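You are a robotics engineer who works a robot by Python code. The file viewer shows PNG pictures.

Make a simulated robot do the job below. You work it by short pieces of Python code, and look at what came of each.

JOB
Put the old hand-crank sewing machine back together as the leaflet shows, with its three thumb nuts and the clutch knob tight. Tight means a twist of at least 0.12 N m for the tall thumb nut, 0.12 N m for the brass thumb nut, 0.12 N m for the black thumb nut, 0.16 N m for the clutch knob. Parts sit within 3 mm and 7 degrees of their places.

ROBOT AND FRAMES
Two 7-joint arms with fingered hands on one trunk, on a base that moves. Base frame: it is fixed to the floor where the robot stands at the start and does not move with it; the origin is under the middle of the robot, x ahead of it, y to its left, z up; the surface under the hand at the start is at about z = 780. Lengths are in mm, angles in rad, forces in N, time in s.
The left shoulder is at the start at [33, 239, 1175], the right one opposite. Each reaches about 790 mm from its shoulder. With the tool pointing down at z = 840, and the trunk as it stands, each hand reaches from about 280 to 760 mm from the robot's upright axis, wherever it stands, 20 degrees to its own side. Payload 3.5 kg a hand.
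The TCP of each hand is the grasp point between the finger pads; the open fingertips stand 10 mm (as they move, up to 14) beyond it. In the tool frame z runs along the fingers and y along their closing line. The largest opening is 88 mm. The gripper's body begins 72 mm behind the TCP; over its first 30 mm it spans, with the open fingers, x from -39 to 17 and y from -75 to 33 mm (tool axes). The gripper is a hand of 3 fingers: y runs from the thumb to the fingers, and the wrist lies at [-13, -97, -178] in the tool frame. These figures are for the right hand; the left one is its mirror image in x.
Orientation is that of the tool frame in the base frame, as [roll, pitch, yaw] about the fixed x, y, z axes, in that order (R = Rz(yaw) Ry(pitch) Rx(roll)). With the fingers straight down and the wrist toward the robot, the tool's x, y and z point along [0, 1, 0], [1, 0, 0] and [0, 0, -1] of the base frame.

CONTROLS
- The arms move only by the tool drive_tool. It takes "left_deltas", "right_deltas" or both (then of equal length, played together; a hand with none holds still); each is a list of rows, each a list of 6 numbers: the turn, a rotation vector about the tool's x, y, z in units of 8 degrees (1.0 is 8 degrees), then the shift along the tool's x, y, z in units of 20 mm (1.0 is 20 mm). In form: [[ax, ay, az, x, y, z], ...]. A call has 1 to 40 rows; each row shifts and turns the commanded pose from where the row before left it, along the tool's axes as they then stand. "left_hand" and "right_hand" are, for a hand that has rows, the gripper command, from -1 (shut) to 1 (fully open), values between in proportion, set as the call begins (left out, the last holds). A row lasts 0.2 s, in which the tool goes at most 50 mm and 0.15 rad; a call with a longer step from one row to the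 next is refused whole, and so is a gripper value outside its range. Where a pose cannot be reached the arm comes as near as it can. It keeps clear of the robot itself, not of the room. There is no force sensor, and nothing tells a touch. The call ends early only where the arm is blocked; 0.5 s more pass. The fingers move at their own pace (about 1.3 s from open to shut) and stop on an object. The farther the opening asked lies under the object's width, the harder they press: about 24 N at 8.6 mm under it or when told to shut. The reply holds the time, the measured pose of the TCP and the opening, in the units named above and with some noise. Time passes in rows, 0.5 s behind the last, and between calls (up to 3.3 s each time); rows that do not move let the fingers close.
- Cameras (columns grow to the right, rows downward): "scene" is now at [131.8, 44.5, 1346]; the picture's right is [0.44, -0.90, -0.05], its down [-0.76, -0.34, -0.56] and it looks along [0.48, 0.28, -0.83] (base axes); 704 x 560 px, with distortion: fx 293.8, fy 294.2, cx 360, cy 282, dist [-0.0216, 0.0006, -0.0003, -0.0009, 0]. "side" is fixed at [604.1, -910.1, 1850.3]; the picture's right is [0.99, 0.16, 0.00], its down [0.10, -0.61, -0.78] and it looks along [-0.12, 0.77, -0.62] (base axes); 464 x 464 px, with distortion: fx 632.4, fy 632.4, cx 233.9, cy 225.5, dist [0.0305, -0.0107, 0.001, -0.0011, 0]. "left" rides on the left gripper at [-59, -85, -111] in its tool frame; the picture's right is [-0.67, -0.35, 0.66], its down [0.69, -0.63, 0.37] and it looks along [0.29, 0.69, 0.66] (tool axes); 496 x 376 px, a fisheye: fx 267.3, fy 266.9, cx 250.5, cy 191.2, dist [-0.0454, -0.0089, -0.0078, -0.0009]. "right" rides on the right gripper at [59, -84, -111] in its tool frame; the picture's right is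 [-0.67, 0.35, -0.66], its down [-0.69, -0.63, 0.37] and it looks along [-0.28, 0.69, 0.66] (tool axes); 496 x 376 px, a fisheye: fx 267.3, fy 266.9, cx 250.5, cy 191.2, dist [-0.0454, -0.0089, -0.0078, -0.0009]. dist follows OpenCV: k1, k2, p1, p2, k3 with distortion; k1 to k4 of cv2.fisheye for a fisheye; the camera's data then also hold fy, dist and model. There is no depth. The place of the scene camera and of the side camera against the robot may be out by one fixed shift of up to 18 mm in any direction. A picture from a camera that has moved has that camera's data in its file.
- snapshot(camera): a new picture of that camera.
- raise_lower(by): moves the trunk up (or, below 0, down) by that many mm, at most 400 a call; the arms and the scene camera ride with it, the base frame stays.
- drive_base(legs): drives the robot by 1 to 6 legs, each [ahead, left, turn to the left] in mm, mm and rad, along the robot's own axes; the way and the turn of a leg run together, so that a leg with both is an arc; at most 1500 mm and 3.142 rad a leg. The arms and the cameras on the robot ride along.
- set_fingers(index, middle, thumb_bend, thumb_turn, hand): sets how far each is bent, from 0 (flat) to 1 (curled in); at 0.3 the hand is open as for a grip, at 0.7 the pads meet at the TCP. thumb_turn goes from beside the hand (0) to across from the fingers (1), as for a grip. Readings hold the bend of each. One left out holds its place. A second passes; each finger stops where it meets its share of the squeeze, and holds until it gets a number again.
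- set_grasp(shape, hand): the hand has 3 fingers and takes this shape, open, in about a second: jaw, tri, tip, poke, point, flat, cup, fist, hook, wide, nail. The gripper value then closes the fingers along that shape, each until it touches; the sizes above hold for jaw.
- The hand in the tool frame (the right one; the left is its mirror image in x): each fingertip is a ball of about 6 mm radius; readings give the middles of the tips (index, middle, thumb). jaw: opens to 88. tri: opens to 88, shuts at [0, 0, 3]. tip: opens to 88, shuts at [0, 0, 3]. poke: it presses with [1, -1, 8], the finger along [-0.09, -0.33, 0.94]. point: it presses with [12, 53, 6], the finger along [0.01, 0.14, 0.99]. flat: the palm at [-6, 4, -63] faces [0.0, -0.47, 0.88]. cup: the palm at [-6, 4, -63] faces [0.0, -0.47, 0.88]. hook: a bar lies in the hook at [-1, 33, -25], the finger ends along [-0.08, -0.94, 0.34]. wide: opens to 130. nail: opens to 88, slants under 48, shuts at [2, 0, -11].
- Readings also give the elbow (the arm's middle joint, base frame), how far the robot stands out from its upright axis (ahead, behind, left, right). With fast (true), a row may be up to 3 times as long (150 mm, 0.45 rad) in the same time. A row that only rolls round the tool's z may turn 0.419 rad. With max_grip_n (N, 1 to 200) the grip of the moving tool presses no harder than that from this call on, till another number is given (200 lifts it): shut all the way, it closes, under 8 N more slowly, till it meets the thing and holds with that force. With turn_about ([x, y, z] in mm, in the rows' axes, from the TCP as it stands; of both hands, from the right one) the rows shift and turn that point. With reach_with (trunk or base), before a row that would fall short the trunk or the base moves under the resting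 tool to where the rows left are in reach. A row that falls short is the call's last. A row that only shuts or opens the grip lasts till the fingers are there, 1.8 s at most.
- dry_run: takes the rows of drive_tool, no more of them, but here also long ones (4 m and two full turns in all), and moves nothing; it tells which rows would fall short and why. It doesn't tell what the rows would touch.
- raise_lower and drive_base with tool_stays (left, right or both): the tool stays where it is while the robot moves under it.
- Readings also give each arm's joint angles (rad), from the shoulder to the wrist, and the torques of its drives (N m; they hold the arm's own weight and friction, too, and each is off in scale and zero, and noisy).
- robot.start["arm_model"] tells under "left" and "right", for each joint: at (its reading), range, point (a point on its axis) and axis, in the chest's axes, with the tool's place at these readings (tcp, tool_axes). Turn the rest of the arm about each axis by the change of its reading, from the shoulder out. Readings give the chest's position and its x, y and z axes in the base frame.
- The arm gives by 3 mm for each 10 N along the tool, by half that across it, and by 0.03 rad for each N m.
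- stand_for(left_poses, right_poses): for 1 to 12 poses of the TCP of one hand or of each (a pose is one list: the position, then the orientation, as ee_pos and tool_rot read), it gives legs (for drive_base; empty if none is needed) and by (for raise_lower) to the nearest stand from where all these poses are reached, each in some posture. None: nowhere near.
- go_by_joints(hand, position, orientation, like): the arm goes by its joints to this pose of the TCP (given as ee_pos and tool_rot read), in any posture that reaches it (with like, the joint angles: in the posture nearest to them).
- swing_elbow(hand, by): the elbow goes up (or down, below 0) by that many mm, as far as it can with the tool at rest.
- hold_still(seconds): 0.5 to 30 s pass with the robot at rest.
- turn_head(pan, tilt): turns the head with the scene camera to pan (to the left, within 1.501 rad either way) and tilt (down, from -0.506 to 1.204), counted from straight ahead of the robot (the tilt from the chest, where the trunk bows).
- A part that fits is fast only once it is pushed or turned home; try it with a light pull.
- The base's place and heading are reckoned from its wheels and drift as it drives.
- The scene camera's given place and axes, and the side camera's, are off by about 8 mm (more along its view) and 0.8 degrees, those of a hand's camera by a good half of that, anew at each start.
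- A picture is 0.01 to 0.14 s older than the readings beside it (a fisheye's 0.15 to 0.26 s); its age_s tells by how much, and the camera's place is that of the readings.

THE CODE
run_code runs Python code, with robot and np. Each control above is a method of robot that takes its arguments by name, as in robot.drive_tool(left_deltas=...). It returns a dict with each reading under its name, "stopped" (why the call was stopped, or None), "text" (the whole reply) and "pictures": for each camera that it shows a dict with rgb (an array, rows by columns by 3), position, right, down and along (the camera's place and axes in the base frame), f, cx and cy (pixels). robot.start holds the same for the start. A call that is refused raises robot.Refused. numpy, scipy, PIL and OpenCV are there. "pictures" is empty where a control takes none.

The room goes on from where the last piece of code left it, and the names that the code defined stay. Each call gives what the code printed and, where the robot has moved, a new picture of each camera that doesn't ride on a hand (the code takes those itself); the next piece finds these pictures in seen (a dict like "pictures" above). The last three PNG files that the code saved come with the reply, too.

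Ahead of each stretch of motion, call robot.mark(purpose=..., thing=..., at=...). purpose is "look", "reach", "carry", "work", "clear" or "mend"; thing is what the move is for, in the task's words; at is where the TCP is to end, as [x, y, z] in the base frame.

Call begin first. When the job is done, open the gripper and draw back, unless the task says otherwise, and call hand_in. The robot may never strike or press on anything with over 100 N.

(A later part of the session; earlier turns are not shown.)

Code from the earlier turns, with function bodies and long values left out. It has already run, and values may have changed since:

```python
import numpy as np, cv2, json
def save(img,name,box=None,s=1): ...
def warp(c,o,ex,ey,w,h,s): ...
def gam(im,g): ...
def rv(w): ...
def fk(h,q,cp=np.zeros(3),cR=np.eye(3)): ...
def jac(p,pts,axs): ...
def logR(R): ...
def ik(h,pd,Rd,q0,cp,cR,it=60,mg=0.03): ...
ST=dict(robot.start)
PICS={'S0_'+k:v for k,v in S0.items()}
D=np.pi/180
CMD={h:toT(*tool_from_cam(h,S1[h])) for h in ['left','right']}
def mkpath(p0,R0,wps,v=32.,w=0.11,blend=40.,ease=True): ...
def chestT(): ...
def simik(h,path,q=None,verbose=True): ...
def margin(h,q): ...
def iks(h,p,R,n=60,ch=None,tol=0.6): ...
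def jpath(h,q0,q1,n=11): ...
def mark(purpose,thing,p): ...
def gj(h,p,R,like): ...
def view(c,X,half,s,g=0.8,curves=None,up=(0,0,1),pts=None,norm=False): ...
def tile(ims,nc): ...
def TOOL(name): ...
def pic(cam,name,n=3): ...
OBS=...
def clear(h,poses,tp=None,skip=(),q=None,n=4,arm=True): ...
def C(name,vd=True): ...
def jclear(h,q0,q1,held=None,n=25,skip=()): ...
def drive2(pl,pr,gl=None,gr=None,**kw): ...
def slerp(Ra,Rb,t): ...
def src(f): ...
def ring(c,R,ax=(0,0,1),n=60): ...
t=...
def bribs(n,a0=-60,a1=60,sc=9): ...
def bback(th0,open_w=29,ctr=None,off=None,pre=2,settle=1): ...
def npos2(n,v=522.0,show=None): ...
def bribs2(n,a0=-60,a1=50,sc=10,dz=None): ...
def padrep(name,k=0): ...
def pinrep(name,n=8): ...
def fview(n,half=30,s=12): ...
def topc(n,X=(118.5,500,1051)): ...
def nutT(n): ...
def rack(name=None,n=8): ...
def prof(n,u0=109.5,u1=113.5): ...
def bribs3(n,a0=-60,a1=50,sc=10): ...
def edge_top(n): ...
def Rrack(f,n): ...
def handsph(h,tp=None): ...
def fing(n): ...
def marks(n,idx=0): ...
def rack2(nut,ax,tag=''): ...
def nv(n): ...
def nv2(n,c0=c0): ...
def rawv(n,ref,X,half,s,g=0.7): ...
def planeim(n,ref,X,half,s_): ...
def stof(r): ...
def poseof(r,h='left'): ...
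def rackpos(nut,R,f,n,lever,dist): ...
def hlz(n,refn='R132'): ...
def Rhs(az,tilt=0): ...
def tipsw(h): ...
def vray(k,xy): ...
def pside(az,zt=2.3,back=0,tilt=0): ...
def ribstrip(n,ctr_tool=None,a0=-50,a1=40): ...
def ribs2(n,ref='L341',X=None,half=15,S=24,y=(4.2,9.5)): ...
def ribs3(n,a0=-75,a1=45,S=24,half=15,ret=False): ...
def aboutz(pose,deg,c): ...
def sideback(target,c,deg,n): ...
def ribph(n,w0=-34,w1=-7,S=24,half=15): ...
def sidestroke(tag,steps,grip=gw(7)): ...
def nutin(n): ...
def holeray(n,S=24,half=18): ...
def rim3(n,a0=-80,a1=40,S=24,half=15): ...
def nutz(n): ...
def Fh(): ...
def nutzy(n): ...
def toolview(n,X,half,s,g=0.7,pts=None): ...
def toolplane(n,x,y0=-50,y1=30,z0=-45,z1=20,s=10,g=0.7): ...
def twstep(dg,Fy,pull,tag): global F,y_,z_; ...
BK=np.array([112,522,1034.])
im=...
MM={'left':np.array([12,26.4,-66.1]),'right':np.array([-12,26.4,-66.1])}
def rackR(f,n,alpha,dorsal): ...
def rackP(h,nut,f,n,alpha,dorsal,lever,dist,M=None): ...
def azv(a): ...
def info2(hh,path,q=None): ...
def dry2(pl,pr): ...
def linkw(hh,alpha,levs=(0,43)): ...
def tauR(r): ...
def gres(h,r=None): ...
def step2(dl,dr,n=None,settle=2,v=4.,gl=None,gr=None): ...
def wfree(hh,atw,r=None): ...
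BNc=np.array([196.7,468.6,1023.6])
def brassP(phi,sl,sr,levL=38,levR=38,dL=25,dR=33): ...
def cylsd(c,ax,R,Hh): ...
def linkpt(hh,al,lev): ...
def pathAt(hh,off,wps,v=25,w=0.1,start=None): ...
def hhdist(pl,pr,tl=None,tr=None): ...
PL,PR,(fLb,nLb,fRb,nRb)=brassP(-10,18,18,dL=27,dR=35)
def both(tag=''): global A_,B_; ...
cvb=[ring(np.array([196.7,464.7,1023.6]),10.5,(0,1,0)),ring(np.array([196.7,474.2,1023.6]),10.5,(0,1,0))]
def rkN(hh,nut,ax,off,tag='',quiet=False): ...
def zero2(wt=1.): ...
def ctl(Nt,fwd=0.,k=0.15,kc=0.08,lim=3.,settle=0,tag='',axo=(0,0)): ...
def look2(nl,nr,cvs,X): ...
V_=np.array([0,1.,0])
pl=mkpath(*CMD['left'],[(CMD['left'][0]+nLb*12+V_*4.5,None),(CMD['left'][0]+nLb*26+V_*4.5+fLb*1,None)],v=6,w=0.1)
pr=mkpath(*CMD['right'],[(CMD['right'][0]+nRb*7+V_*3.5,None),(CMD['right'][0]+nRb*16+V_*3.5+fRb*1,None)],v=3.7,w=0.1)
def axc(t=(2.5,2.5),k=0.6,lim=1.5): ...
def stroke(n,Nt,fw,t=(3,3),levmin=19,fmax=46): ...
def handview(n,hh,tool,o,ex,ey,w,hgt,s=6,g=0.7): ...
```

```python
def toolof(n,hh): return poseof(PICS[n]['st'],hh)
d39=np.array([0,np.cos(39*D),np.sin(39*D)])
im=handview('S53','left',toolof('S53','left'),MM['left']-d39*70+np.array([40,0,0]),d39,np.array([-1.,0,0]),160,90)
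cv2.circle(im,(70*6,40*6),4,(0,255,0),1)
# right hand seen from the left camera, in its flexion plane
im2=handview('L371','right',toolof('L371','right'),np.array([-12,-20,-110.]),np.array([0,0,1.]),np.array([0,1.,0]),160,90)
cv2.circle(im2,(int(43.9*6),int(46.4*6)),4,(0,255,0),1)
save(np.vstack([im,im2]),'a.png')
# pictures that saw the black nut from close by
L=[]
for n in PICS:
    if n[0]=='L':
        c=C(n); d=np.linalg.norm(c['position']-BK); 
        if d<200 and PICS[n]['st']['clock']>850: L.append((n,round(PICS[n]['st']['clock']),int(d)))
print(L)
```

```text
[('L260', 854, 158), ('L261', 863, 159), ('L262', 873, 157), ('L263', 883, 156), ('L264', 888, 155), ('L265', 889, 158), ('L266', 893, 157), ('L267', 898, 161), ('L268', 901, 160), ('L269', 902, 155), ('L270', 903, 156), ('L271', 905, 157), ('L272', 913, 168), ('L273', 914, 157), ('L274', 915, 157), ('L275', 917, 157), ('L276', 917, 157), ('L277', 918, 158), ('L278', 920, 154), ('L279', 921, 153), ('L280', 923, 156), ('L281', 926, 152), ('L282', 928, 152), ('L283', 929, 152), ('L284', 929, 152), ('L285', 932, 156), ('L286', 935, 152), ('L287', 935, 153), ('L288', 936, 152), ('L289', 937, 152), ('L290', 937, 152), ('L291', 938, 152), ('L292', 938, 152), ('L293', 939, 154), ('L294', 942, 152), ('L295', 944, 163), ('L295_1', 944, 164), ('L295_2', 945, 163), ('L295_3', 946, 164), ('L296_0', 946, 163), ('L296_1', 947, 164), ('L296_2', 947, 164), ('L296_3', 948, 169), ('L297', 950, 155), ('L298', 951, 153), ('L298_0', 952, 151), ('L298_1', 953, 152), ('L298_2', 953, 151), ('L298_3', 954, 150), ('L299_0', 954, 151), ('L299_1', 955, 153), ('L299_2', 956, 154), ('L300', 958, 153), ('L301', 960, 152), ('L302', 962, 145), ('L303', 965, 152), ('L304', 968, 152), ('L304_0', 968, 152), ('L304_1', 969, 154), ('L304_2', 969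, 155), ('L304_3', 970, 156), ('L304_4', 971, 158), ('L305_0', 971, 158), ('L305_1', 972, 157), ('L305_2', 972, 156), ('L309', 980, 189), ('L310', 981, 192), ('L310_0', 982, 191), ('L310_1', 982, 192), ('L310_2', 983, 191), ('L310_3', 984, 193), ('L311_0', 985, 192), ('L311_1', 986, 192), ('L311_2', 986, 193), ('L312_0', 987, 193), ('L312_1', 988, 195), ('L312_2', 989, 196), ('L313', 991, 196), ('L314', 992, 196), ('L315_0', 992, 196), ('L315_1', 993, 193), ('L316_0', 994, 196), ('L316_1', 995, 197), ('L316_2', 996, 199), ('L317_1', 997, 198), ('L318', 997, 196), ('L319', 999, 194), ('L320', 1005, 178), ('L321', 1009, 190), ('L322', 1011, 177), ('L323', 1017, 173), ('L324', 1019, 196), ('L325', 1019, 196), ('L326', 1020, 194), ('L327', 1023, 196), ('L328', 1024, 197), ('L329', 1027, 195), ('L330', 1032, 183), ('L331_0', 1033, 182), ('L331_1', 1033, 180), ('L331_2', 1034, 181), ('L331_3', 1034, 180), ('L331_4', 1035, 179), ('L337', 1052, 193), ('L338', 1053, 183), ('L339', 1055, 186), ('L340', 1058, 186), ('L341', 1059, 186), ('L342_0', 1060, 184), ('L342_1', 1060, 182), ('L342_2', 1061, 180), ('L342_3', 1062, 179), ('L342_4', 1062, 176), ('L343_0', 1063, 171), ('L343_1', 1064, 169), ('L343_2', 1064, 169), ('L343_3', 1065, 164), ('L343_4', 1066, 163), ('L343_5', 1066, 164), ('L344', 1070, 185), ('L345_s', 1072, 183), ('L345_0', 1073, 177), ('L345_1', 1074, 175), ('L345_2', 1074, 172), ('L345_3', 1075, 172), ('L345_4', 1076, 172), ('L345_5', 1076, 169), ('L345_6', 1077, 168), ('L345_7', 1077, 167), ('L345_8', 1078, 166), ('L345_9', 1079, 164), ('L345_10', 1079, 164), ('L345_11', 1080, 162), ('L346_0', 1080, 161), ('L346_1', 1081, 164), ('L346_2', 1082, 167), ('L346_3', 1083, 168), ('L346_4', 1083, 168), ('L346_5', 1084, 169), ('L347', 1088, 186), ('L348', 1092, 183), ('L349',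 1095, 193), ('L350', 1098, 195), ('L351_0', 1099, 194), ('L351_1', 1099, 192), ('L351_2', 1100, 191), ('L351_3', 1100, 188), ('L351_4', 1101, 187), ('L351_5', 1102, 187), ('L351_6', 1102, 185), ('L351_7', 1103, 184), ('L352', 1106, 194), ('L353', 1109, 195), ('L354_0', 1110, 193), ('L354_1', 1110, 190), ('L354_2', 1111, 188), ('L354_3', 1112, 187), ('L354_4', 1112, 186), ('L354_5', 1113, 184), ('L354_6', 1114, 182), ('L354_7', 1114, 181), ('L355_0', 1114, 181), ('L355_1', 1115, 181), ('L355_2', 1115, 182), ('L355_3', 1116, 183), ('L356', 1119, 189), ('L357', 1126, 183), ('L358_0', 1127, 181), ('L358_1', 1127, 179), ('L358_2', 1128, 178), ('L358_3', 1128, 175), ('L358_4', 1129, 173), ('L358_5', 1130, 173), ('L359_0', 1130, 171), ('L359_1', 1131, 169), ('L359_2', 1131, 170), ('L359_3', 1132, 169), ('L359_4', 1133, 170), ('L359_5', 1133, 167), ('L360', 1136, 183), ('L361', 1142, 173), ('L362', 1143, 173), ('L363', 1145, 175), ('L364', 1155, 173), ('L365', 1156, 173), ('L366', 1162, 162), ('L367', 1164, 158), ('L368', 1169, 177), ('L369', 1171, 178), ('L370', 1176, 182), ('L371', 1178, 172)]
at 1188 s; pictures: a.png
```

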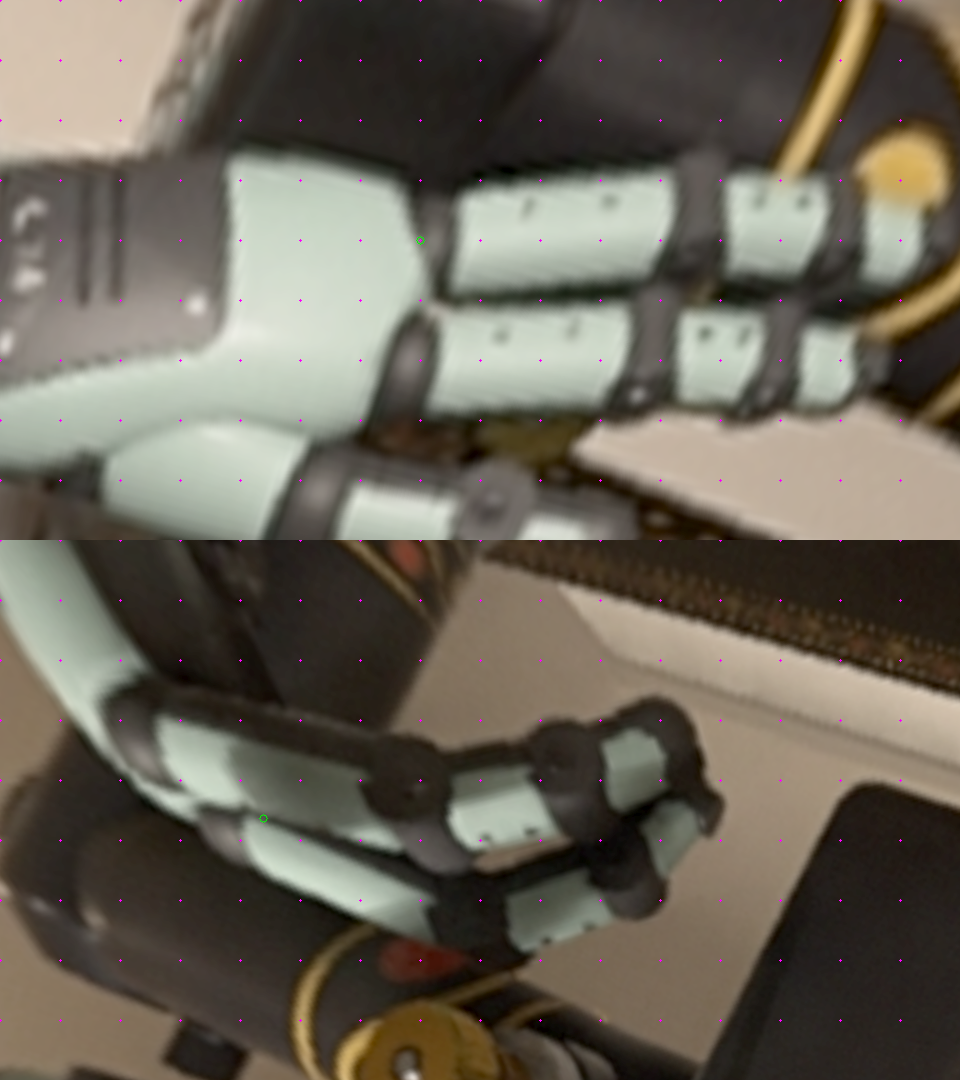

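```python
cvk=[ring(np.array([107,522,1034]),9,(1,0,0)),ring(np.array([116,522,1034]),9,(1,0,0))]
ims=[]
for n in ['L367','L368','L371','L360','L295','L305_2','S51','S52','R163']:
    im=view(n,BK,24,7.5,0.5,cvk); cv2.putText(im,n+str(C(n)['position'].round()),(4,16),0,.5,(255,0,0),1); ims.append(im)
save(tile(ims,3),'a.png')
```

```text
at 1188 s; pictures: a.png
```

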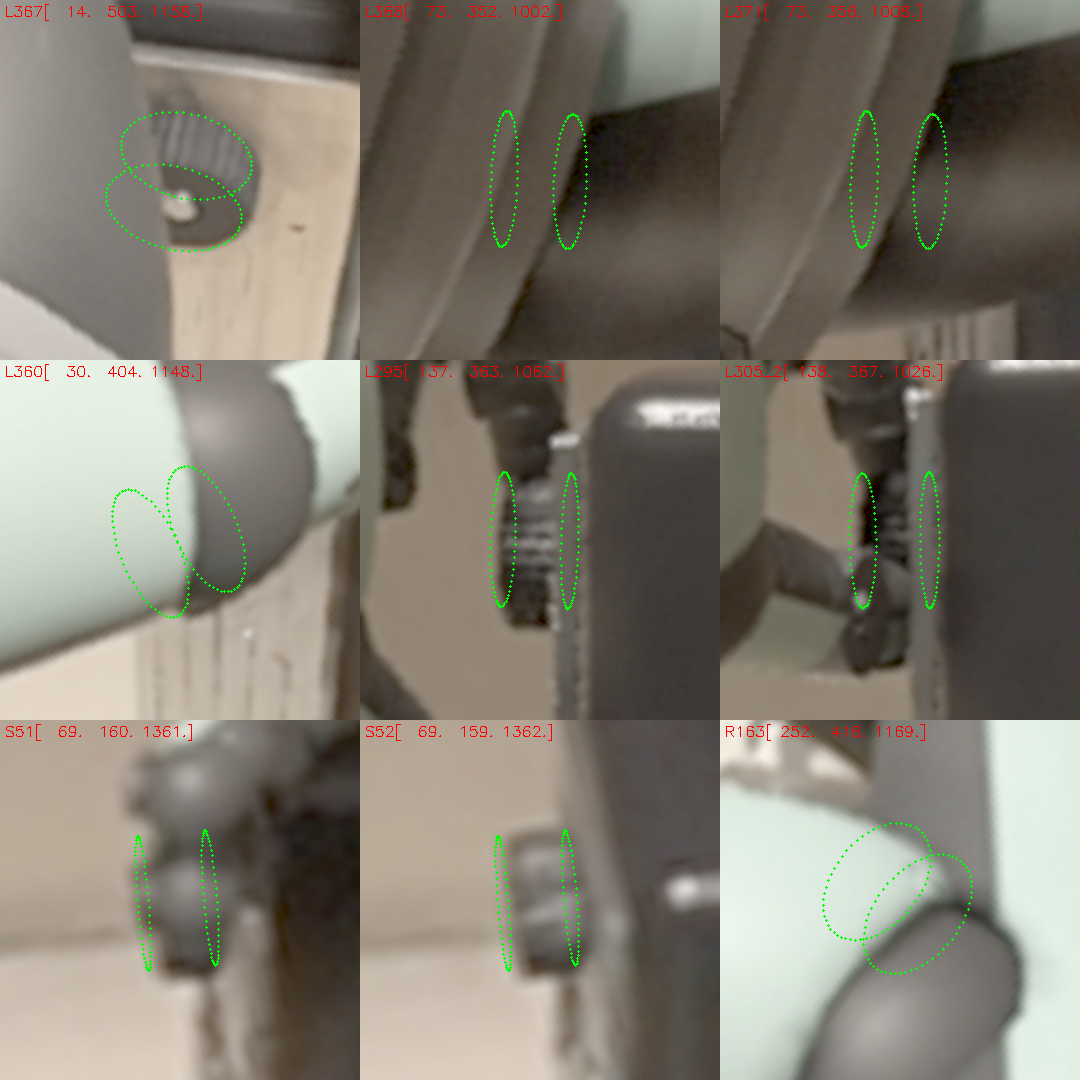

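```python
BKc=np.array([109.0,521.0,1033.0])
def blackP(phi,vee=6,sk=4,rho=8,levL=22,levR=37,dL=32,dR=32,du=-4):
    out=[]
    for hh,e,sg,lev,dist in(('left',phi-vee,-1,levL,dL),('right',phi+vee,1,levR,dR)):
        d=np.array([np.sin(sk*D),np.cos(e*D)*np.cos(sk*D),np.sin(e*D)*np.cos(sk*D)]); n=sg*np.array([0,-np.sin(e*D),np.cos(e*D)])
        n2=rv(d*rho*D*sg)@n          # dorsal normal leans toward the plate
        if n2[0]<0: n2=rv(-d*rho*D*sg)@n
        R=rackR(d,n2,73,True); p=BKc+np.array([du,0,0])-d*lev-n*dist-R@MM[hh]; out.append(((p,R),d,n))
    return out
TPR=np.array([[5.5,22.9,2.9],[-9,22.9,3],[0.3,-24,2.5]]); TPL=TPR*np.array([-1,1,1])
for phi in (-35,-20,-5,10):
    (PLk,dLk,nLk),(PRk,dRk,nRk)=blackP(phi)
    print('phi',phi,PLk[0].round(),PRk[0].round(),'x axes',PLk[1][:,0].round(2),PRk[1][:,0].round(2))
    mid=rv(np.array([0,0,45*D]))@rv(np.array([-90*D,0,0]))@CMD['left'][1]
    path=mkpath(*CMD['left'],[((100,400,1080),mid),PLk],v=30,w=0.1); info2('left',path)
    path=mkpath(*CMD['right'],[PRk],v=30,w=0.1); info2('right',path)
    for hh,P in(('left',PLk),('right',PRk)):
        for q,pts in iks(hh,*P,n=25)[:3]: print('   ',hh,q.round(2),'mg %.2f'%margin(hh,q).min(),pts[3].round())
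```

```text
phi -35 [  89.  596. 1066.] [ 88. 502. 958.] x axes [0.99 0.04 0.15] [-0.99  0.13  0.09]
left 43 ok False [ 2.41 -0.37  2.54  1.4  -1.14 -1.33  2.97] mg 0.03 (row 29, q7) maxdq 2.06 elb [  89.  271. 1289.] wr [   7.  544. 1250.]
right 17 ok True [ 0.12 -0.37 -0.62  1.9  -0.87 -1.07  1.06] mg 0.03 (row 11, q2) maxdq 0.32 elb [216.  86. 895.] wr [  81.  308. 1018.]
    left [ 1.75  0.66 -1.35  1.63  1.71 -1.55 -1.2 ] mg 0.89 [-188.  378. 1237.]
    left [ 1.17  0.12 -0.41  1.6   2.53  2.53 -0.09] mg 0.33 [-100.  350. 1044.]
    left [ 1.09 -0.26 -0.02  1.59  1.87  2.65 -0.63] mg 0.14 [  -8.  302. 1016.]
    right [ 0.59  0.11 -0.94  1.93 -0.28 -1.82  1.73] mg 0.51 [333. 223. 908.]
    right [ 1.24  0.38 -1.48  1.94  1.89  2.49 -2.31] mg 0.37 [ 362.  357. 1055.]
    right [ 2.14  0.07 -2.24  1.92  1.4  -2.07 -2.72] mg 0.29 [ 206.  345. 1274.]
phi -20 [  89.  585. 1085.] [ 88. 522. 956.] x axes [ 0.99 -0.    0.16] [-0.99  0.1   0.12]
left 42 ok False [ 0.62 -0.37  0.26  1.79  0.48 -1.35  2.97] mg 0.03 (row 30, q7) maxdq 0.14 elb [-17. 211. 931.] wr [ -49.  463. 1067.]
right 16 ok True [ 0.08 -0.37 -0.55  1.76 -1.43 -0.72  1.43] mg 0.03 (row 11, q2) maxdq 0.70 elb [218.  76. 894.] wr [ 81. 319. 963.]
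    left [ 1.59  0.65 -1.19  1.83  1.38 -1.75 -1.01] mg 0.68 [-201.  379. 1192.]
    left [ 1.08  0.15 -0.5   1.81  1.09 -2.36 -1.33] mg 0.50 [-114.  337. 1019.]
    left [ 1.65  0.67 -1.27  1.84 -2.77  1.69  1.13] mg 0.09 [-201.  378. 1210.]
    right [ 1.18  0.34 -1.56  1.79  1.63  2.41 -2.2 ] mg 0.45 [ 358.  347. 1034.]
    right [ 0.39 -0.01 -0.82  1.77 -0.92 -1.3   1.68] mg 0.39 [310. 165. 884.]
    right [ 0.08 -0.37 -0.55  1.76  1.34  0.72 -2.08] mg 0.03 [218.  76. 894.]
phi -5 [  89.  569. 1099.] [ 88. 542. 959.] x axes [ 0.99 -0.04  0.15] [-0.99  0.07  0.14]
left 41 ok False [ 0.38 -0.37  0.02  1.98  0.42 -1.1   2.97] mg 0.03 (row 31, q7) maxdq 0.14 elb [-21. 155. 905.] wr [ -29.  403. 1051.]
right 16 ok True [ 0.14 -0.37 -0.45  1.55  0.65  0.7  -1.35] mg 0.03 (row 12, q2) maxdq 0.37 elb [219.  93. 894.] wr [ 81. 344. 913.]
    left [ 0.98  0.18 -0.6   1.97  0.72 -2.15 -1.45] mg 0.54 [-128.  320.  993.]
    left [ 2.    0.68 -1.74  2.    1.13 -1.5  -0.6 ] mg 0.52 [-177.  363. 1300.]
    left [ 0.83 -0.1  -0.41  1.96  2.17  2.07 -0.09] mg 0.30 [-62. 273. 956.]
    right [ 1.11  0.3  -1.58  1.58  1.4   2.32 -2.05] mg 0.54 [ 351.  334. 1013.]
    right [ 0.38 -0.04 -0.76  1.56 -1.41 -1.15  2.03] mg 0.36 [301. 161. 884.]
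    right [ 1.36  0.26 -1.86  1.58  0.6  -2.71 -2.95] mg 0.05 [ 321.  364. 1071.]
phi 10 [  89.  550. 1110.] [ 88. 560. 967.] x axes [ 0.99 -0.08  0.13] [-0.99  0.03  0.15]
left 39 ok False [ 0.24 -0.37 -0.14  2.08  0.3  -0.88  2.97] mg 0.03 (row 32, q7) maxdq 0.16 elb [-21. 120. 896.] wr [ -10.  365. 1045.]
right 16 ok True [ 0.31 -0.32 -0.38  1.28  0.22  1.02 -1.03] mg 0.08 (row 15, q2) maxdq 0.14 elb [231. 137. 897.] wr [ 81. 381. 872.]
    left [ 0.82  0.15 -0.67  2.06  2.21  1.87  0.3 ] mg 0.45 [-130.  285.  955.]
    left [ 1.13  0.45 -0.97  2.08  0.58 -2.02 -1.11] mg 0.43 [-190.  347. 1046.]
    left [ 2.25  0.5  -2.09  2.08  0.98 -1.62 -0.1 ] mg 0.43 [-110.  342. 1351.]
    right [ 0.91  0.21 -1.35  1.31 -0.71 -2.    2.69] mg 0.31 [340. 294. 963.]
    right [ 0.44 -0.11 -0.65  1.29  0.62  1.22 -1.33] mg 0.29 [281. 176. 893.]
    right [ 0.42 -0.14 -0.61  1.29 -1.92 -1.18  2.5 ] mg 0.26 [274. 169. 892.]
at 1188 s; pictures: none, as the robot has not moved
```

```python
print(ST['left_joint angles'],ST['right_joint angles'])
for phi in (-35,-45,-55,-65):
    (PLk,dLk,nLk),(PRk,dRk,nRk)=blackP(phi,vee=7)
    print('phi',phi,PLk[0].round(),PRk[0].round(),'angle L %.0f R %.0f'%(np.linalg.norm(logR(PLk[1]@CMD['left'][1].T))/D,np.linalg.norm(logR(PRk[1]@CMD['right'][1].T))/D),(logR(PLk[1]@CMD['left'][1].T)/D).round())
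    path=mkpath(*CMD['left'],[((100,440,1080),slerp(CMD['left'][1],PLk[1],0.5)),PLk],v=30,w=0.1); info2('left',path)
    path=mkpath(*CMD['right'],[((130,420,930),slerp(CMD['right'][1],PRk[1],0.5)),PRk],v=30,w=0.1); info2('right',path)
    for hh,P in(('left',PLk),('right',PRk)):
        for q,pts in iks(hh,*P,n=20)[:2]: print('   ',hh,q.round(2),'mg %.2f'%margin(hh,q).min(),pts[3].round(),pts[5].round())
```

```text
[0.717, 0.429, -0.761, 1.857, 1.283, -0.545, -0.171] [0.805, 1.061, -1.19, 1.799, 0.375, 0.752, 0.251]
phi -35 [  89.  597. 1065.] [ 88. 503. 958.] angle L 135 R 81 [ 75.  93. -64.]
left 26 ok True [ 1.61  0.6  -1.15  1.61  1.69 -1.74 -1.19] mg 0.46 (row 11, q4) maxdq 0.07 elb [-187.  382. 1197.] wr [  82.  477. 1229.]
right 17 ok True [ 0.12 -0.37 -0.61  1.89 -0.9  -1.04  1.07] mg 0.03 (row 11, q2) maxdq 0.41 elb [216.  84. 895.] wr [  81.  309. 1014.]
    left [ 1.68  0.63 -1.25  1.61  1.71 -1.64 -1.2 ] mg 0.91 [-188.  380. 1217.] [  82.  477. 1229.]
    left [ 1.16  0.09 -0.36  1.58  1.41 -2.58 -1.22] mg 0.28 [ -91.  347. 1040.] [  82.  477. 1229.]
    right [ 0.99  0.33 -1.27  1.93  0.3  -2.28  2.38] mg 0.58 [368. 318. 991.] [  81.  309. 1014.]
    right [ 1.47  0.37 -1.69  1.93  2.05  2.58 -2.11] mg 0.28 [ 341.  378. 1115.] [  81.  309. 1014.]
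phi -45 [  89.  601. 1052.] [ 88. 491. 962.] angle L 130 R 84 [ 69.  85. -70.]
left 25 ok True [ 1.61  0.55 -1.11  1.43  1.87 -1.81 -1.29] mg 0.53 (row 11, q4) maxdq 0.07 elb [-171.  384. 1192.] wr [  82.  512. 1234.]
right 17 ok True [ 0.2  -0.37 -0.63  1.96 -0.62 -1.36  1.01] mg 0.03 (row 11, q2) maxdq 0.28 elb [214. 105. 898.] wr [  81.  308. 1051.]
    left [ 1.21 -0.36  0.23  1.41  1.59  2.82 -0.9 ] mg 0.04 [  21.  304. 1045.] [  82.  512. 1234.]
    left [ 1.21 -0.36  0.22  1.41  0.98 -2.83 -1.51] mg 0.04 [  19.  305. 1045.] [  82.  512. 1234.]
    right [ 0.37 -0.18 -0.71  1.97 -0.41 -1.63  1.27] mg 0.22 [262. 154. 890.] [  81.  308. 1051.]
    right [ 2.39 -0.02 -2.33  1.98 -2.7   1.59 -0.64] mg 0.16 [ 167.  299. 1325.] [  81.  308. 1051.]
phi -55 [  89.  603. 1037.] [ 88. 479. 969.] angle L 125 R 88 [ 62.  77. -76.]
left 24 ok True [ 1.61  0.48 -1.08  1.24  2.04 -1.91 -1.36] mg 0.59 (row 10, q4) maxdq 0.09 elb [-151.  386. 1187.] wr [  82.  547. 1232.]
right 18 ok True [ 0.33 -0.37 -0.61  1.99 -0.35 -1.72  1.07] mg 0.03 (row 12, q2) maxdq 0.26 elb [211. 135. 905.] wr [  81.  315. 1088.]
    left [ 1.96  0.55 -1.7   1.24  2.35 -1.4  -1.62] mg 0.52 [-141.  373. 1282.] [  82.  547. 1232.]
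    left [ 1.33  0.15 -0.41  1.22  2.8   2.61 -0.13] mg 0.06 [ -94.  369. 1091.] [  82.  547. 1232.]
    right [ 1.52  0.44 -1.51  2.03  2.59  2.43 -2.06] mg 0.27 [ 355.  383. 1143.] [  81.  315. 1088.]
    right [ 2.25  0.24 -2.13  2.02 -2.76  1.66 -0.97] mg 0.11 [ 242.  340. 1325.] [  81.  315. 1088.]
phi -65 [  89.  603. 1023.] [ 88. 468. 977.] angle L 120 R 93 [ 55.  69. -81.]
left 23 ok True [ 1.62  0.39 -1.06  1.01  2.21 -2.04 -1.42] mg 0.47 (row 15, q5) maxdq 0.12 elb [-125.  387. 1184.] wr [  82.  581. 1225.]
right 19 ok True [ 0.48 -0.37 -0.55  1.99 -0.05 -2.1   1.21] mg 0.03 (row 14, q2) maxdq 0.27 elb [207. 170. 918.] wr [  81.  328. 1123.]
    left [ 1.79  0.45 -1.42  1.01 -1.83  1.76  0.47] mg 0.85 [-127.  384. 1230.] [  82.  581. 1225.]
    left [ 1.56  0.35 -0.91  1.    2.14 -2.16 -1.36] mg 0.70 [-120.  386. 1165.] [  82.  581. 1225.]
    right [ 1.92  0.47 -1.76  2.03  1.47 -1.92  2.88] mg 0.12 [ 328.  378. 1262.] [  81.  328. 1123.]
    right [ 1.99  0.45 -1.82  2.03 -2.83  1.83 -1.4 ] mg 0.03 [ 318.  373. 1280.] [  81.  327. 1123.]
at 1188 s; pictures: none, as the robot has not moved
```

```python
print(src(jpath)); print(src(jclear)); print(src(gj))
(PLk,dLk,nLk),(PRk,dRk,nRk)=blackP(-30,vee=7)
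for q,pts in sorted(iks('right',*PRk,n=120,tol=0.25),key=lambda s:(np.sign(s[0][5]),s[1][3][2])):
    if q[0]<1.6: print(q.round(2),'mg %.2f'%margin('right',q).min(),pts[3].round())
```

```text
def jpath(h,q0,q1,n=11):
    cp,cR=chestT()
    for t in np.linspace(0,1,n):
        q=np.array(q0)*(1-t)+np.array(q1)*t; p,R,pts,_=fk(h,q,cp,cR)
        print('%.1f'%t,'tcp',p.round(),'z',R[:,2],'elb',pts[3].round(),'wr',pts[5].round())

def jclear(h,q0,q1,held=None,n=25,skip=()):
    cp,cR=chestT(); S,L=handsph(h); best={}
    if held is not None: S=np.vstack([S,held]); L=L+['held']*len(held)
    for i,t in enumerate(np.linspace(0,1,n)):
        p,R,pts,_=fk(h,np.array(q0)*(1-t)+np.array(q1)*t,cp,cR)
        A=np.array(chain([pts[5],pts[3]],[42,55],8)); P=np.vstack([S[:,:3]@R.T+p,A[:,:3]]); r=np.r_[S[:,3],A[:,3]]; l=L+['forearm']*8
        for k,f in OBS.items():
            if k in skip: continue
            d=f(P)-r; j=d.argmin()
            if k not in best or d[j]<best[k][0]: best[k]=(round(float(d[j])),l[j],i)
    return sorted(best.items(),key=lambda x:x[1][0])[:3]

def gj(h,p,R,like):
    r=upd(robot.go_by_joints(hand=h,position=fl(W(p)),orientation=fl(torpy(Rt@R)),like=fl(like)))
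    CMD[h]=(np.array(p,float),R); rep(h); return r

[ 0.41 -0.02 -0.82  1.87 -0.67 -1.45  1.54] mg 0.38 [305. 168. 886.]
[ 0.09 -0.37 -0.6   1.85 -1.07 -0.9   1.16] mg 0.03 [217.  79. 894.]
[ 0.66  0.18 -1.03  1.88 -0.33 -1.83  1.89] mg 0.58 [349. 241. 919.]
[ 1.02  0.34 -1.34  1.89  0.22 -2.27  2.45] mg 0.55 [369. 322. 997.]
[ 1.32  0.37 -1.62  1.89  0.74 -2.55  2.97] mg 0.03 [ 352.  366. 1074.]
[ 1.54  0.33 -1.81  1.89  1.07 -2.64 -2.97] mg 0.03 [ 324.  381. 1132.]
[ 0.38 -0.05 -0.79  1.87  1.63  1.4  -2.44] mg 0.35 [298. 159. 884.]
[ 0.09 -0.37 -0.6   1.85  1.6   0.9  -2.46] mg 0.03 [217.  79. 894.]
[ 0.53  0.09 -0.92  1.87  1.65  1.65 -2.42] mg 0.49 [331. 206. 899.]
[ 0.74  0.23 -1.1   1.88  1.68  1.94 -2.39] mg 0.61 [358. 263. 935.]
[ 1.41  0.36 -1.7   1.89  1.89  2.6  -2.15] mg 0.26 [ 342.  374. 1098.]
at 1188 s; pictures: none, as the robot has not moved
```

```python
U_=np.array([1.,0,0])
preL=(PLk[0]-nLk*25-U_*15-dLk*10,PLk[1]); preR=(PRk[0]-nRk*12-U_*20-dRk*45,PRk[1])
pL0,RL0=CMD['left']; pR0,RR0=CMD['right']
unl=mkpath(pL0,RL0,[(pL0-nLb*16-fLb*4-V_*1,None),(pL0-nLb*38-fLb*8-V_*4,None)],v=7,w=0.1,ease=False)
unr=mkpath(pR0,RR0,[(pR0-nRb*10-fRb*4-V_*2,None),(pR0-nRb*26-fRb*8-V_*6,None)],v=5,w=0.1,ease=False)
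oL=linkpt('left',39,38); c1=unl[-1][0]+RL0@oL; e1=preL[0]+preL[1]@oL; print(c1,e1)
pl=unl+pathAt('left',oL,[(c1+np.array([-30,-25,45]),slerp(RL0,preL[1],0.2)),((85,470,1125),slerp(RL0,preL[1],0.7)),(e1,preL[1])],v=22,w=0.11,start=unl[-1])
pr=unr+mkpath(*unr[-1],[(unr[-1][0]+np.array([-5,-65,5]),None)],v=12,w=0.1)
info2('left',pl); qr=info2('right',pr); clear('left',pl[6:],n=4); clear('right',pr[6:],n=3); hhdist(pl[6:],pr[6:])
cp,cR=chestT(); qt,ok,pts=ik('right',*preR,[0.74,0.23,-1.1,1.88,1.68,1.94,-2.39],cp,cR); print(qt.round(2),ok,pts[3].round())
jpath('right',qr,qt,n=6); print(jclear('right',qr,qt))
fin_l=mkpath(*preL,[PLk],v=10); fin_r=mkpath(*preR,[(PRk[0]-dRk*10-U_*3,None),PRk],v=10)
ql=simik('left',pl,verbose=False)[-1][0]
clear('left',fin_l,tp=TPL,q=ql,n=4); clear('right',fin_r,q=qt,n=4); hhdist(fin_l,fin_r,TPL,TPR)
```

```text
[ 203.662  472.427 1059.318] [  92.915  542.079 1062.139]
left 30 ok True [ 1.6   0.65 -1.08  1.67  1.64 -1.8  -1.18] mg 0.50 (row 10, q4) maxdq 0.09 elb [-202.  378. 1199.] wr [  67.  467. 1251.]
right 14 ok True [ 0.65  1.14 -1.16  2.02  0.42  0.64  0.14] mg 0.49 (row 13, q4) maxdq 0.04 elb [ 589.  206. 1056.] wr [370. 352. 941.]
clear: [('blacknut', (4.0, 'middle', 20)), ('pinhi', (10.2, 'middle', 20)), ('plate', (10.9, 'middle', 19)), ('brassnut', (15.0, 'thumb', 0))] | IK fail [] q end [ 1.595  0.651 -1.075  1.675  1.644 -1.806 -1.178] mg 0.50
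clear: [('brassnut', (11.0, 'middle', 0)), ('head', (12.2, 'middle', 0)), ('discs', (12.5, 'middle', 0))] | IK fail [] q end [ 0.653  1.14  -1.16   2.019  0.421  0.643  0.14 ] mg 0.49
hand-hand (14.2, 0, 'thumb', 'index')
[ 0.67  0.13 -1.15  1.93  1.5   2.04 -2.53] True [332. 239. 918.]
0.0 tcp [173. 402. 945.] z [-0.837  0.294 -0.461] elb [ 589.  206. 1056.] wr [370. 352. 941.]
0.2 tcp [ 130.  411. 1014.] z [-0.886  0.458 -0.069] elb [ 551.  224. 1012.] wr [304. 348. 931.]
0.4 tcp [ 120.  440. 1062.] z [-0.689  0.699  0.191] elb [504. 237. 975.] wr [237. 336. 932.]
0.6 tcp [ 122.  474. 1065.] z [-0.365  0.921  0.135] elb [450. 244. 946.] wr [172. 318. 945.]
0.8 tcp [ 108.  489. 1024.] z [-0.1    0.971 -0.216] elb [392. 245. 927.] wr [112. 294. 968.]
1.0 tcp [ 65. 464. 963.] z [ 0.026  0.768 -0.64 ] elb [332. 239. 918.] wr [  58.  265. 1002.]
[('head', (-9, 'middle', 19)), ('plate', (-7, 'middle', 20)), ('blacknut', (8, 'middle', 20))]
clear: [('plate', (2.1, 'middle', 5)), ('head', (7.7, 'middle', 5)), ('blacknut', (9.2, 'middle', 5)), ('pinhi', (17.1, 'middle', 5))] | IK fail [] q end [ 1.568  0.605 -1.111  1.682  1.581 -1.784 -1.136] mg 0.83
clear: [('plate', (2.7, 'middle', 7)), ('pinlo', (7.9, 'middle', 7)), ('head', (8.0, 'middle', 7)), ('blacknut', (10.5, 'middle', 7))] | IK fail [] q end [ 0.756  0.235 -1.11   1.883  1.678  1.957 -2.389] mg 0.47
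hand-hand (31.8, 7, 'index', 'index')
at 1188 s; pictures: none, as the robot has not moved
```

```python
g=np.stack(np.meshgrid(np.arange(95,130,1.),np.arange(495,550,1.),np.arange(930,1060,1.),indexing='ij'),-1).reshape(-1,3)
for k in('pinlo','pinhi'):
    d=OBS[k](g); m=g[d<=max(d.min(),0)+0.3]; print(k,m.min(0),m.max(0))
def jposes(hh,q0,q1,n):
    cp,cR=chestT(); out=[]
    for t in np.linspace(0,1,n+1)[1:]:
        t=t*t*(3-2*t)*0.5+t*0.5; p,R,_,_=fk(hh,np.array(q0)*(1-t)+np.array(q1)*t,cp,cR); out.append((p,R,t))
    return out
for back,bk2 in((65,45),(100,60),(120,75)):
    preR=(PRk[0]-nRk*12-U_*20-dRk*bk2,PRk[1])
    pr=unr+mkpath(*unr[-1],[(unr[-1][0]+np.array([5,-back,5]),None)],v=16,w=0.1); qr=simik('right',pr,verbose=False)[-1][0]
    qt,ok,pts=ik('right',*preR,[0.74,0.23,-1.1,1.88,1.68,1.94,-2.39],cp,cR); print(back,bk2,qr.round(2),qt.round(2),ok,pts[3].round(),jclear('right',qr,qt))
    J=jposes('right',qr,qt,22); dp=pr[-1][0]-fk('right',qr,cp,cR)[0]
    path=pr+[(p+dp*(1-t)-V_*40*np.sin(np.pi*t),R) for p,R,t in J]; info2('right',path)
```

```text
pinlo [112. 518. 961.] [124. 524. 967.]
pinhi [ 108.  518. 1030.] [ 124.  524. 1036.]
65 45 [ 0.65  1.17 -1.17  2.01  0.41  0.68  0.14] [ 0.67  0.13 -1.15  1.93  1.5   2.04 -2.53] True [332. 239. 918.] [('head', (-12, 'middle', 19)), ('plate', (-5, 'middle', 20)), ('blacknut', (8, 'middle', 20))]
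right 35 ok True [-0.02 -0.37 -0.77  1.9   1.46  1.   -2.45] mg 0.03 (row 31, q2) maxdq 0.32 elb [214.  48. 895.] wr [  58.  265. 1002.]
100 60 [ 0.56  1.2  -1.14  2.12  0.43  0.64  0.07] [ 0.65  0.11 -1.16  1.97  1.45  2.07 -2.59] True [328. 231. 913.] [('head', (4, 'middle', 20)), ('plate', (7, 'middle', 20)), ('blacknut', (23, 'middle', 20))]
right 37 ok True [-0.06 -0.37 -0.82  1.94  1.44  1.01 -2.47] mg 0.03 (row 33, q2) maxdq 0.33 elb [213.  37. 897.] wr [  57.  251. 1008.]
120 75 [ 0.5   1.22 -1.13  2.18  0.44  0.63  0.02] [ 0.62  0.09 -1.17  2.    1.4   2.1  -2.65] True [323. 224. 909.] [('head', (17, 'middle', 20)), ('plate', (21, 'middle', 20)), ('guide', (30, 'middle', 20))]
right 38 ok True [-0.1  -0.37 -0.86  1.98  1.41  1.02 -2.48] mg 0.03 (row 32, q2) maxdq 0.32 elb [213.  26. 898.] wr [  56.  237. 1014.]
at 1188 s; pictures: none, as the robot has not moved
```

```python
for back,bk2,du in((65,45,20),(80,55,20),(90,55,35)):
    preR=(PRk[0]-nRk*12-U_*du-dRk*bk2,PRk[1])
    pr=unr+mkpath(*unr[-1],[(unr[-1][0]+np.array([0,-back,5]),None)],v=16,w=0.1); qr=simik('right',pr,verbose=False)[-1][0]
    qt,ok,pts=ik('right',*preR,[0.72,0.22,-1.08,1.88,-0.25,-1.9,1.98],cp,cR); print(back,bk2,qr.round(2),qt.round(2),ok,pts[3].round(),jclear('right',qr,qt))
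    if back==80: jpath('right',qr,qt,n=6)
    fin_r=mkpath(*preR,[(PRk[0]-dRk*10-U_*3,None),PRk],v=10); info2('right',fin_r,qt)
```

```text
65 45 [ 0.65  1.15 -1.16  2.02  0.41  0.66  0.14] [ 0.66  0.12 -1.14  1.93 -0.29 -2.02  1.96] True [331. 235. 915.] [('wood', (-20, 'thumb', 12)), ('bed', (-9, 'thumb', 15)), ('table', (30, 'thumb', 12))]
right 8 ok True [ 0.72  0.21 -1.08  1.88 -0.24 -1.91  1.97] mg 0.52 (row 0, q2) maxdq 0.02 elb [356. 256. 930.] wr [ 81. 311. 996.]
80 55 [ 0.61  1.17 -1.15  2.06  0.42  0.64  0.11] [ 0.65  0.11 -1.15  1.96 -0.3  -2.05  1.95] True [328. 231. 913.] [('wood', (-14, 'thumb', 13)), ('bed', (-2, 'thumb', 15)), ('table', (30, 'thumb', 11))]
0.0 tcp [178. 387. 945.] z [-0.837  0.294 -0.461] elb [ 595.  195. 1058.] wr [375. 337. 941.]
0.2 tcp [120. 385. 874.] z [-0.669  0.236 -0.705] elb [ 557.  214. 1011.] wr [308. 334. 931.]
0.4 tcp [ 81. 405. 836.] z [-0.463  0.303 -0.833] elb [508. 228. 971.] wr [240. 324. 932.]
0.6 tcp [ 57. 437. 842.] z [-0.283  0.442 -0.851] elb [453. 236. 941.] wr [174. 307. 945.]
0.8 tcp [ 50. 460. 890.] z [-0.132  0.61  -0.781] elb [392. 237. 921.] wr [112. 284. 970.]
1.0 tcp [ 64. 455. 967.] z [ 0.026  0.768 -0.64 ] elb [328. 231. 913.] wr [  58.  256. 1006.]
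right 9 ok True [ 0.72  0.21 -1.08  1.88 -0.24 -1.91  1.97] mg 0.51 (row 0, q2) maxdq 0.02 elb [356. 256. 930.] wr [ 81. 311. 996.]
90 55 [ 0.59  1.18 -1.14  2.09  0.43  0.63  0.09] [ 0.66  0.06 -1.15  1.91 -0.3  -2.05  1.96] True [314. 232. 915.] [('wood', (-13, 'thumb', 13)), ('bed', (3, 'thumb', 15)), ('table', (28, 'thumb', 12))]
right 9 ok True [ 0.72  0.21 -1.08  1.88 -0.24 -1.91  1.97] mg 0.47 (row 0, q2) maxdq 0.02 elb [356. 256. 930.] wr [ 81. 311. 996.]
at 1188 s; pictures: none, as the robot has not moved
```

```python
for back,du0,bk2,du in((110,0,70,45),(130,0,70,30),(120,-30,65,35),(140,-20,70,25)):
    preR=(PRk[0]-nRk*12-U_*du-dRk*bk2,PRk[1])
    pr=unr+mkpath(*unr[-1],[(unr[-1][0]+np.array([du0,-back,5]),None)],v=16,w=0.1); qr=simik('right',pr,verbose=False)[-1][0]
    qt,ok,pts=ik('right',*preR,[0.8,0.25,-1.2,1.88,1.6,2.1,-2.45],cp,cR); print(back,bk2,qr.round(2),qt.round(2),ok,pts[3].round(),pts[5].round(),jclear('right',qr,qt))
    fin_r=mkpath(*preR,[(PRk[0]-dRk*10-U_*3,None),PRk],v=10); info2('right',fin_r,qt)
```

```text
110 70 [ 0.53  1.2  -1.13  2.15  0.44  0.62  0.04] [ 0.74  0.05 -1.22  1.91  1.39  2.22 -2.64] True [306. 249. 927.] [  32.  242. 1012.] [('head', (10, 'middle', 18)), ('plate', (10, 'middle', 19)), ('blacknut', (26, 'middle', 20))]
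right 11 ok True [ 0.86  0.28 -1.2   1.89  1.69  2.09 -2.37] mg 0.37 (row 0, q7) maxdq 0.04 elb [366. 290. 960.] wr [ 81. 311. 996.]
130 70 [ 0.47  1.22 -1.12  2.21  0.45  0.6  -0.  ] [ 0.72  0.1  -1.22  1.96  1.4   2.22 -2.65] True [320. 248. 924.] [  46.  242. 1012.] [('head', (11, 'middle', 19)), ('plate', (14, 'middle', 20)), ('blacknut', (30, 'middle', 20))]
right 10 ok True [ 0.86  0.28 -1.2   1.89  1.69  2.09 -2.37] mg 0.36 (row 0, q7) maxdq 0.04 elb [366. 290. 960.] wr [ 81. 311. 996.]
120 65 [ 0.5   1.11 -1.1   2.19  0.49  0.49  0.01] [ 0.73  0.09 -1.22  1.93  1.42  2.21 -2.62] True [317. 251. 927.] [  42.  247. 1010.] [('head', (11, 'middle', 19)), ('plate', (11, 'middle', 19)), ('blacknut', (27, 'middle', 20))]
right 10 ok True [ 0.86  0.28 -1.2   1.89  1.69  2.08 -2.37] mg 0.38 (row 0, q7) maxdq 0.04 elb [365. 289. 959.] wr [ 81. 311. 996.]
140 70 [ 0.44  1.15 -1.1   2.24  0.48  0.51 -0.03] [ 0.72  0.11 -1.22  1.98  1.4   2.22 -2.65] True [325. 248. 924.] [  51.  242. 1012.] [('head', (14, 'middle', 20)), ('plate', (17, 'middle', 20)), ('blacknut', (33, 'middle', 20))]
right 10 ok True [ 0.86  0.28 -1.2   1.89  1.69  2.09 -2.37] mg 0.36 (row 0, q7) maxdq 0.04 elb [366. 290. 960.] wr [ 81. 311. 996.]
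at 1188 s; pictures: none, as the robot has not moved
```

```python
def nullswing(hh,q,dz,pose):
    cp,cR=chestT(); q=np.array(q,float); z0=fk(hh,q,cp,cR)[2][3][2]
    for i in range(400):
        p,R,pts,axs=fk(hh,q,cp,cR); e=z0+dz-pts[3][2]
        if abs(e)<2: break
        J=jac(p,pts,axs); J[:3]/=300; nv=np.linalg.svd(J)[2][-1]
        s=(fk(hh,q+nv*0.01,cp,cR)[2][3][2]-pts[3][2]); q,ok,_=ik(hh,*pose,q+nv*0.02*np.sign(s*e),cp,cR)
    return q
preR=(PRk[0]-nRk*12-U_*20-dRk*45,PRk[1])
pr=unr+mkpath(*unr[-1],[(unr[-1][0]+np.array([-5,-50,5]),None)],v=14,w=0.1); qr=simik('right',pr,verbose=False)[-1][0]
for dz in (0,100,200,260):
    q1=nullswing('right',qr,dz,pr[-1]); print('dz',dz,q1.round(2),fk('right',q1,*chestT())[2][3].round())
    for roll_ in (0,-30,-60,30):
        Rm=slerp(pr[-1][1],preR[1],0.5); Rm=Rm@rv(np.array([0,0.67,0.74])*roll_*D)
        path=mkpath(*pr[-1],[((110,420,970),Rm),preR],v=25,w=0.1); info2('right',path,q1)
```

```text
dz 0 [ 0.69  1.12 -1.17  1.97  0.41  0.66  0.17] [ 584.  215. 1057.]
right 16 ok True [-0.02 -0.37 -0.77  1.9  -1.15 -1.    1.23] mg 0.03 (row 10, q2) maxdq 0.51 elb [214.  48. 895.] wr [  58.  265. 1002.]
right 20 ok True [-0.02 -0.37 -0.77  1.91 -1.15 -0.99  1.23] mg 0.03 (row 13, q2) maxdq 0.52 elb [214.  48. 896.] wr [  58.  265. 1002.]
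right 27 ok True [-0.02 -0.37 -0.77  1.91 -1.15 -0.99  1.23] mg 0.03 (row 18, q2) maxdq 0.46 elb [214.  48. 896.] wr [  58.  265. 1002.]
right 20 ok True [-0.02 -0.37 -0.77  1.9  -1.15 -1.    1.23] mg 0.03 (row 13, q2) maxdq 0.38 elb [214.  48. 895.] wr [  58.  265. 1002.]
dz 100 [ 1.35  1.11 -2.02  1.97  0.88  1.14 -0.42] [ 548.  299. 1156.]
right 16 ok True [ 0.84  0.19 -1.27  1.94  1.49  2.29 -2.56] mg 0.19 (row 7, q4) maxdq 0.20 elb [340. 281. 950.] wr [  58.  265. 1002.]
right 20 ok True [ 0.79  0.17 -1.23  1.94  1.5   2.21 -2.55] mg 0.17 (row 8, q4) maxdq 0.24 elb [339. 268. 939.] wr [  58.  265. 1002.]
right 27 ok True [ 0.77  0.17 -1.22  1.94  1.5   2.19 -2.55] mg 0.09 (row 14, q7) maxdq 0.24 elb [338. 265. 936.] wr [  58.  265. 1002.]
right 20 ok True [ 0.94  0.22 -1.34  1.94  1.48  2.44 -2.57] mg 0.22 (row 10, q4) maxdq 0.17 elb [341. 303. 972.] wr [  58.  265. 1002.]
dz 200 [ 1.7   0.85 -2.54  1.95  0.99  1.64 -0.71] [ 470.  354. 1210.]
right 16 ok True [ 1.16  0.26 -1.51  1.94  1.43  2.78 -2.64] mg 0.03 (row 0, q3) maxdq 0.17 elb [ 334.  342. 1024.] wr [  58.  265. 1002.]
right 20 ok True [ 1.09  0.25 -1.45  1.94  1.46  2.65 -2.6 ] mg 0.03 (row 0, q3) maxdq 0.20 elb [ 338.  330. 1005.] wr [  58.  265. 1002.]
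right 27 ok True [ 1.07  0.25 -1.43  1.94  1.46  2.62 -2.6 ] mg 0.03 (row 0, q3) maxdq 0.19 elb [ 339.  326. 1001.] wr [  58.  265. 1002.]
right 20 ok True [ 1.19  0.26 -1.53  1.94  1.41  2.83 -2.65] mg 0.03 (row 0, q3) maxdq 0.31 elb [ 332.  346. 1032.] wr [  58.  265. 1002.]
dz 260 [ 1.7   0.85 -2.54  1.95  0.99  1.64 -0.71] [ 470.  354. 1210.]
right 16 ok True [ 1.16  0.26 -1.51  1.94  1.43  2.78 -2.64] mg 0.03 (row 0, q3) maxdq 0.17 elb [ 334.  342. 1024.] wr [  58.  265. 1002.]
right 20 ok True [ 1.09  0.25 -1.45  1.94  1.46  2.65 -2.6 ] mg 0.03 (row 0, q3) maxdq 0.20 elb [ 338.  330. 1005.] wr [  58.  265. 1002.]
right 27 ok True [ 1.07  0.25 -1.43  1.94  1.46  2.62 -2.6 ] mg 0.03 (row 0, q3) maxdq 0.19 elb [ 339.  326. 1001.] wr [  58.  265. 1002.]
right 20 ok True [ 1.19  0.26 -1.53  1.94  1.41  2.83 -2.65] mg 0.03 (row 0, q3) maxdq 0.31 elb [ 332.  346. 1032.] wr [  58.  265. 1002.]
at 1188 s; pictures: none, as the robot has not moved
```

```python
preL=(PLk[0]-nLk*30-U_*20-dLk*10,PLk[1]); e1=preL[0]+preL[1]@oL
pl=unl+pathAt('left',oL,[(c1+np.array([-30,-25,45]),slerp(RL0,preL[1],0.2)),((80,475,1135),slerp(RL0,preL[1],0.72)),(e1,preL[1])],v=22,w=0.11,start=unl[-1])
info2('left',pl); clear('left',pl[6:],n=4); hhdist(pl[6:],pr[6:])
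mark('clear','brass thumb nut',unl[-1][0])
drive2(pl[:len(unl)+3],pr[:len(unl)+3]) if False else None
drive2(pl+[pl[-1]],pr)
pic('left','L372',1); pic('right','R168',1); pic('scene','S54',1)
save(tile([view('L372',BK,60,4.5,0.6,cvk),view('R168',BNc,40,6.75,0.6,cvb)],2),'a.png')
```

```text
left 30 ok True [ 1.59  0.66 -1.06  1.67  1.65 -1.81 -1.19] mg 0.50 (row 10, q4) maxdq 0.09 elb [-205.  378. 1199.] wr [  62.  470. 1255.]
clear: [('blacknut', (11.5, 'middle', 20)), ('brassnut', (15.0, 'thumb', 0)), ('tenstud', (16.1, 'thumb', 0)), ('discs', (16.7, 'middle', 0))] | IK fail [] q end [ 1.591  0.66  -1.06   1.669  1.651 -1.812 -1.194] mg 0.50
hand-hand (13.8, 0, 'thumb', 'index')
left t 1194.5 pos [  67.689  602.159 1101.   ] err [-0.907 -1.436 -0.569] rot err deg [0.167 0.024 0.247] w 0.1 q [1.604, 0.663, -1.065, 1.695, 1.662, -1.831, -1.159] elb [-209.  378. 1203.] chest z 1173.2
right t 1194.5 pos [174.036 416.098 943.8  ] err [ 1.29  -0.462 -0.721] rot err deg [ 0.076 -0.198  0.064] w 32.8 q [0.675, 1.14, -1.161, 1.99, 0.401, 0.66, 0.166] elb [ 583.  213. 1063.] chest z 1173.2
at 1195 s; pictures: scene, side, a.png
```

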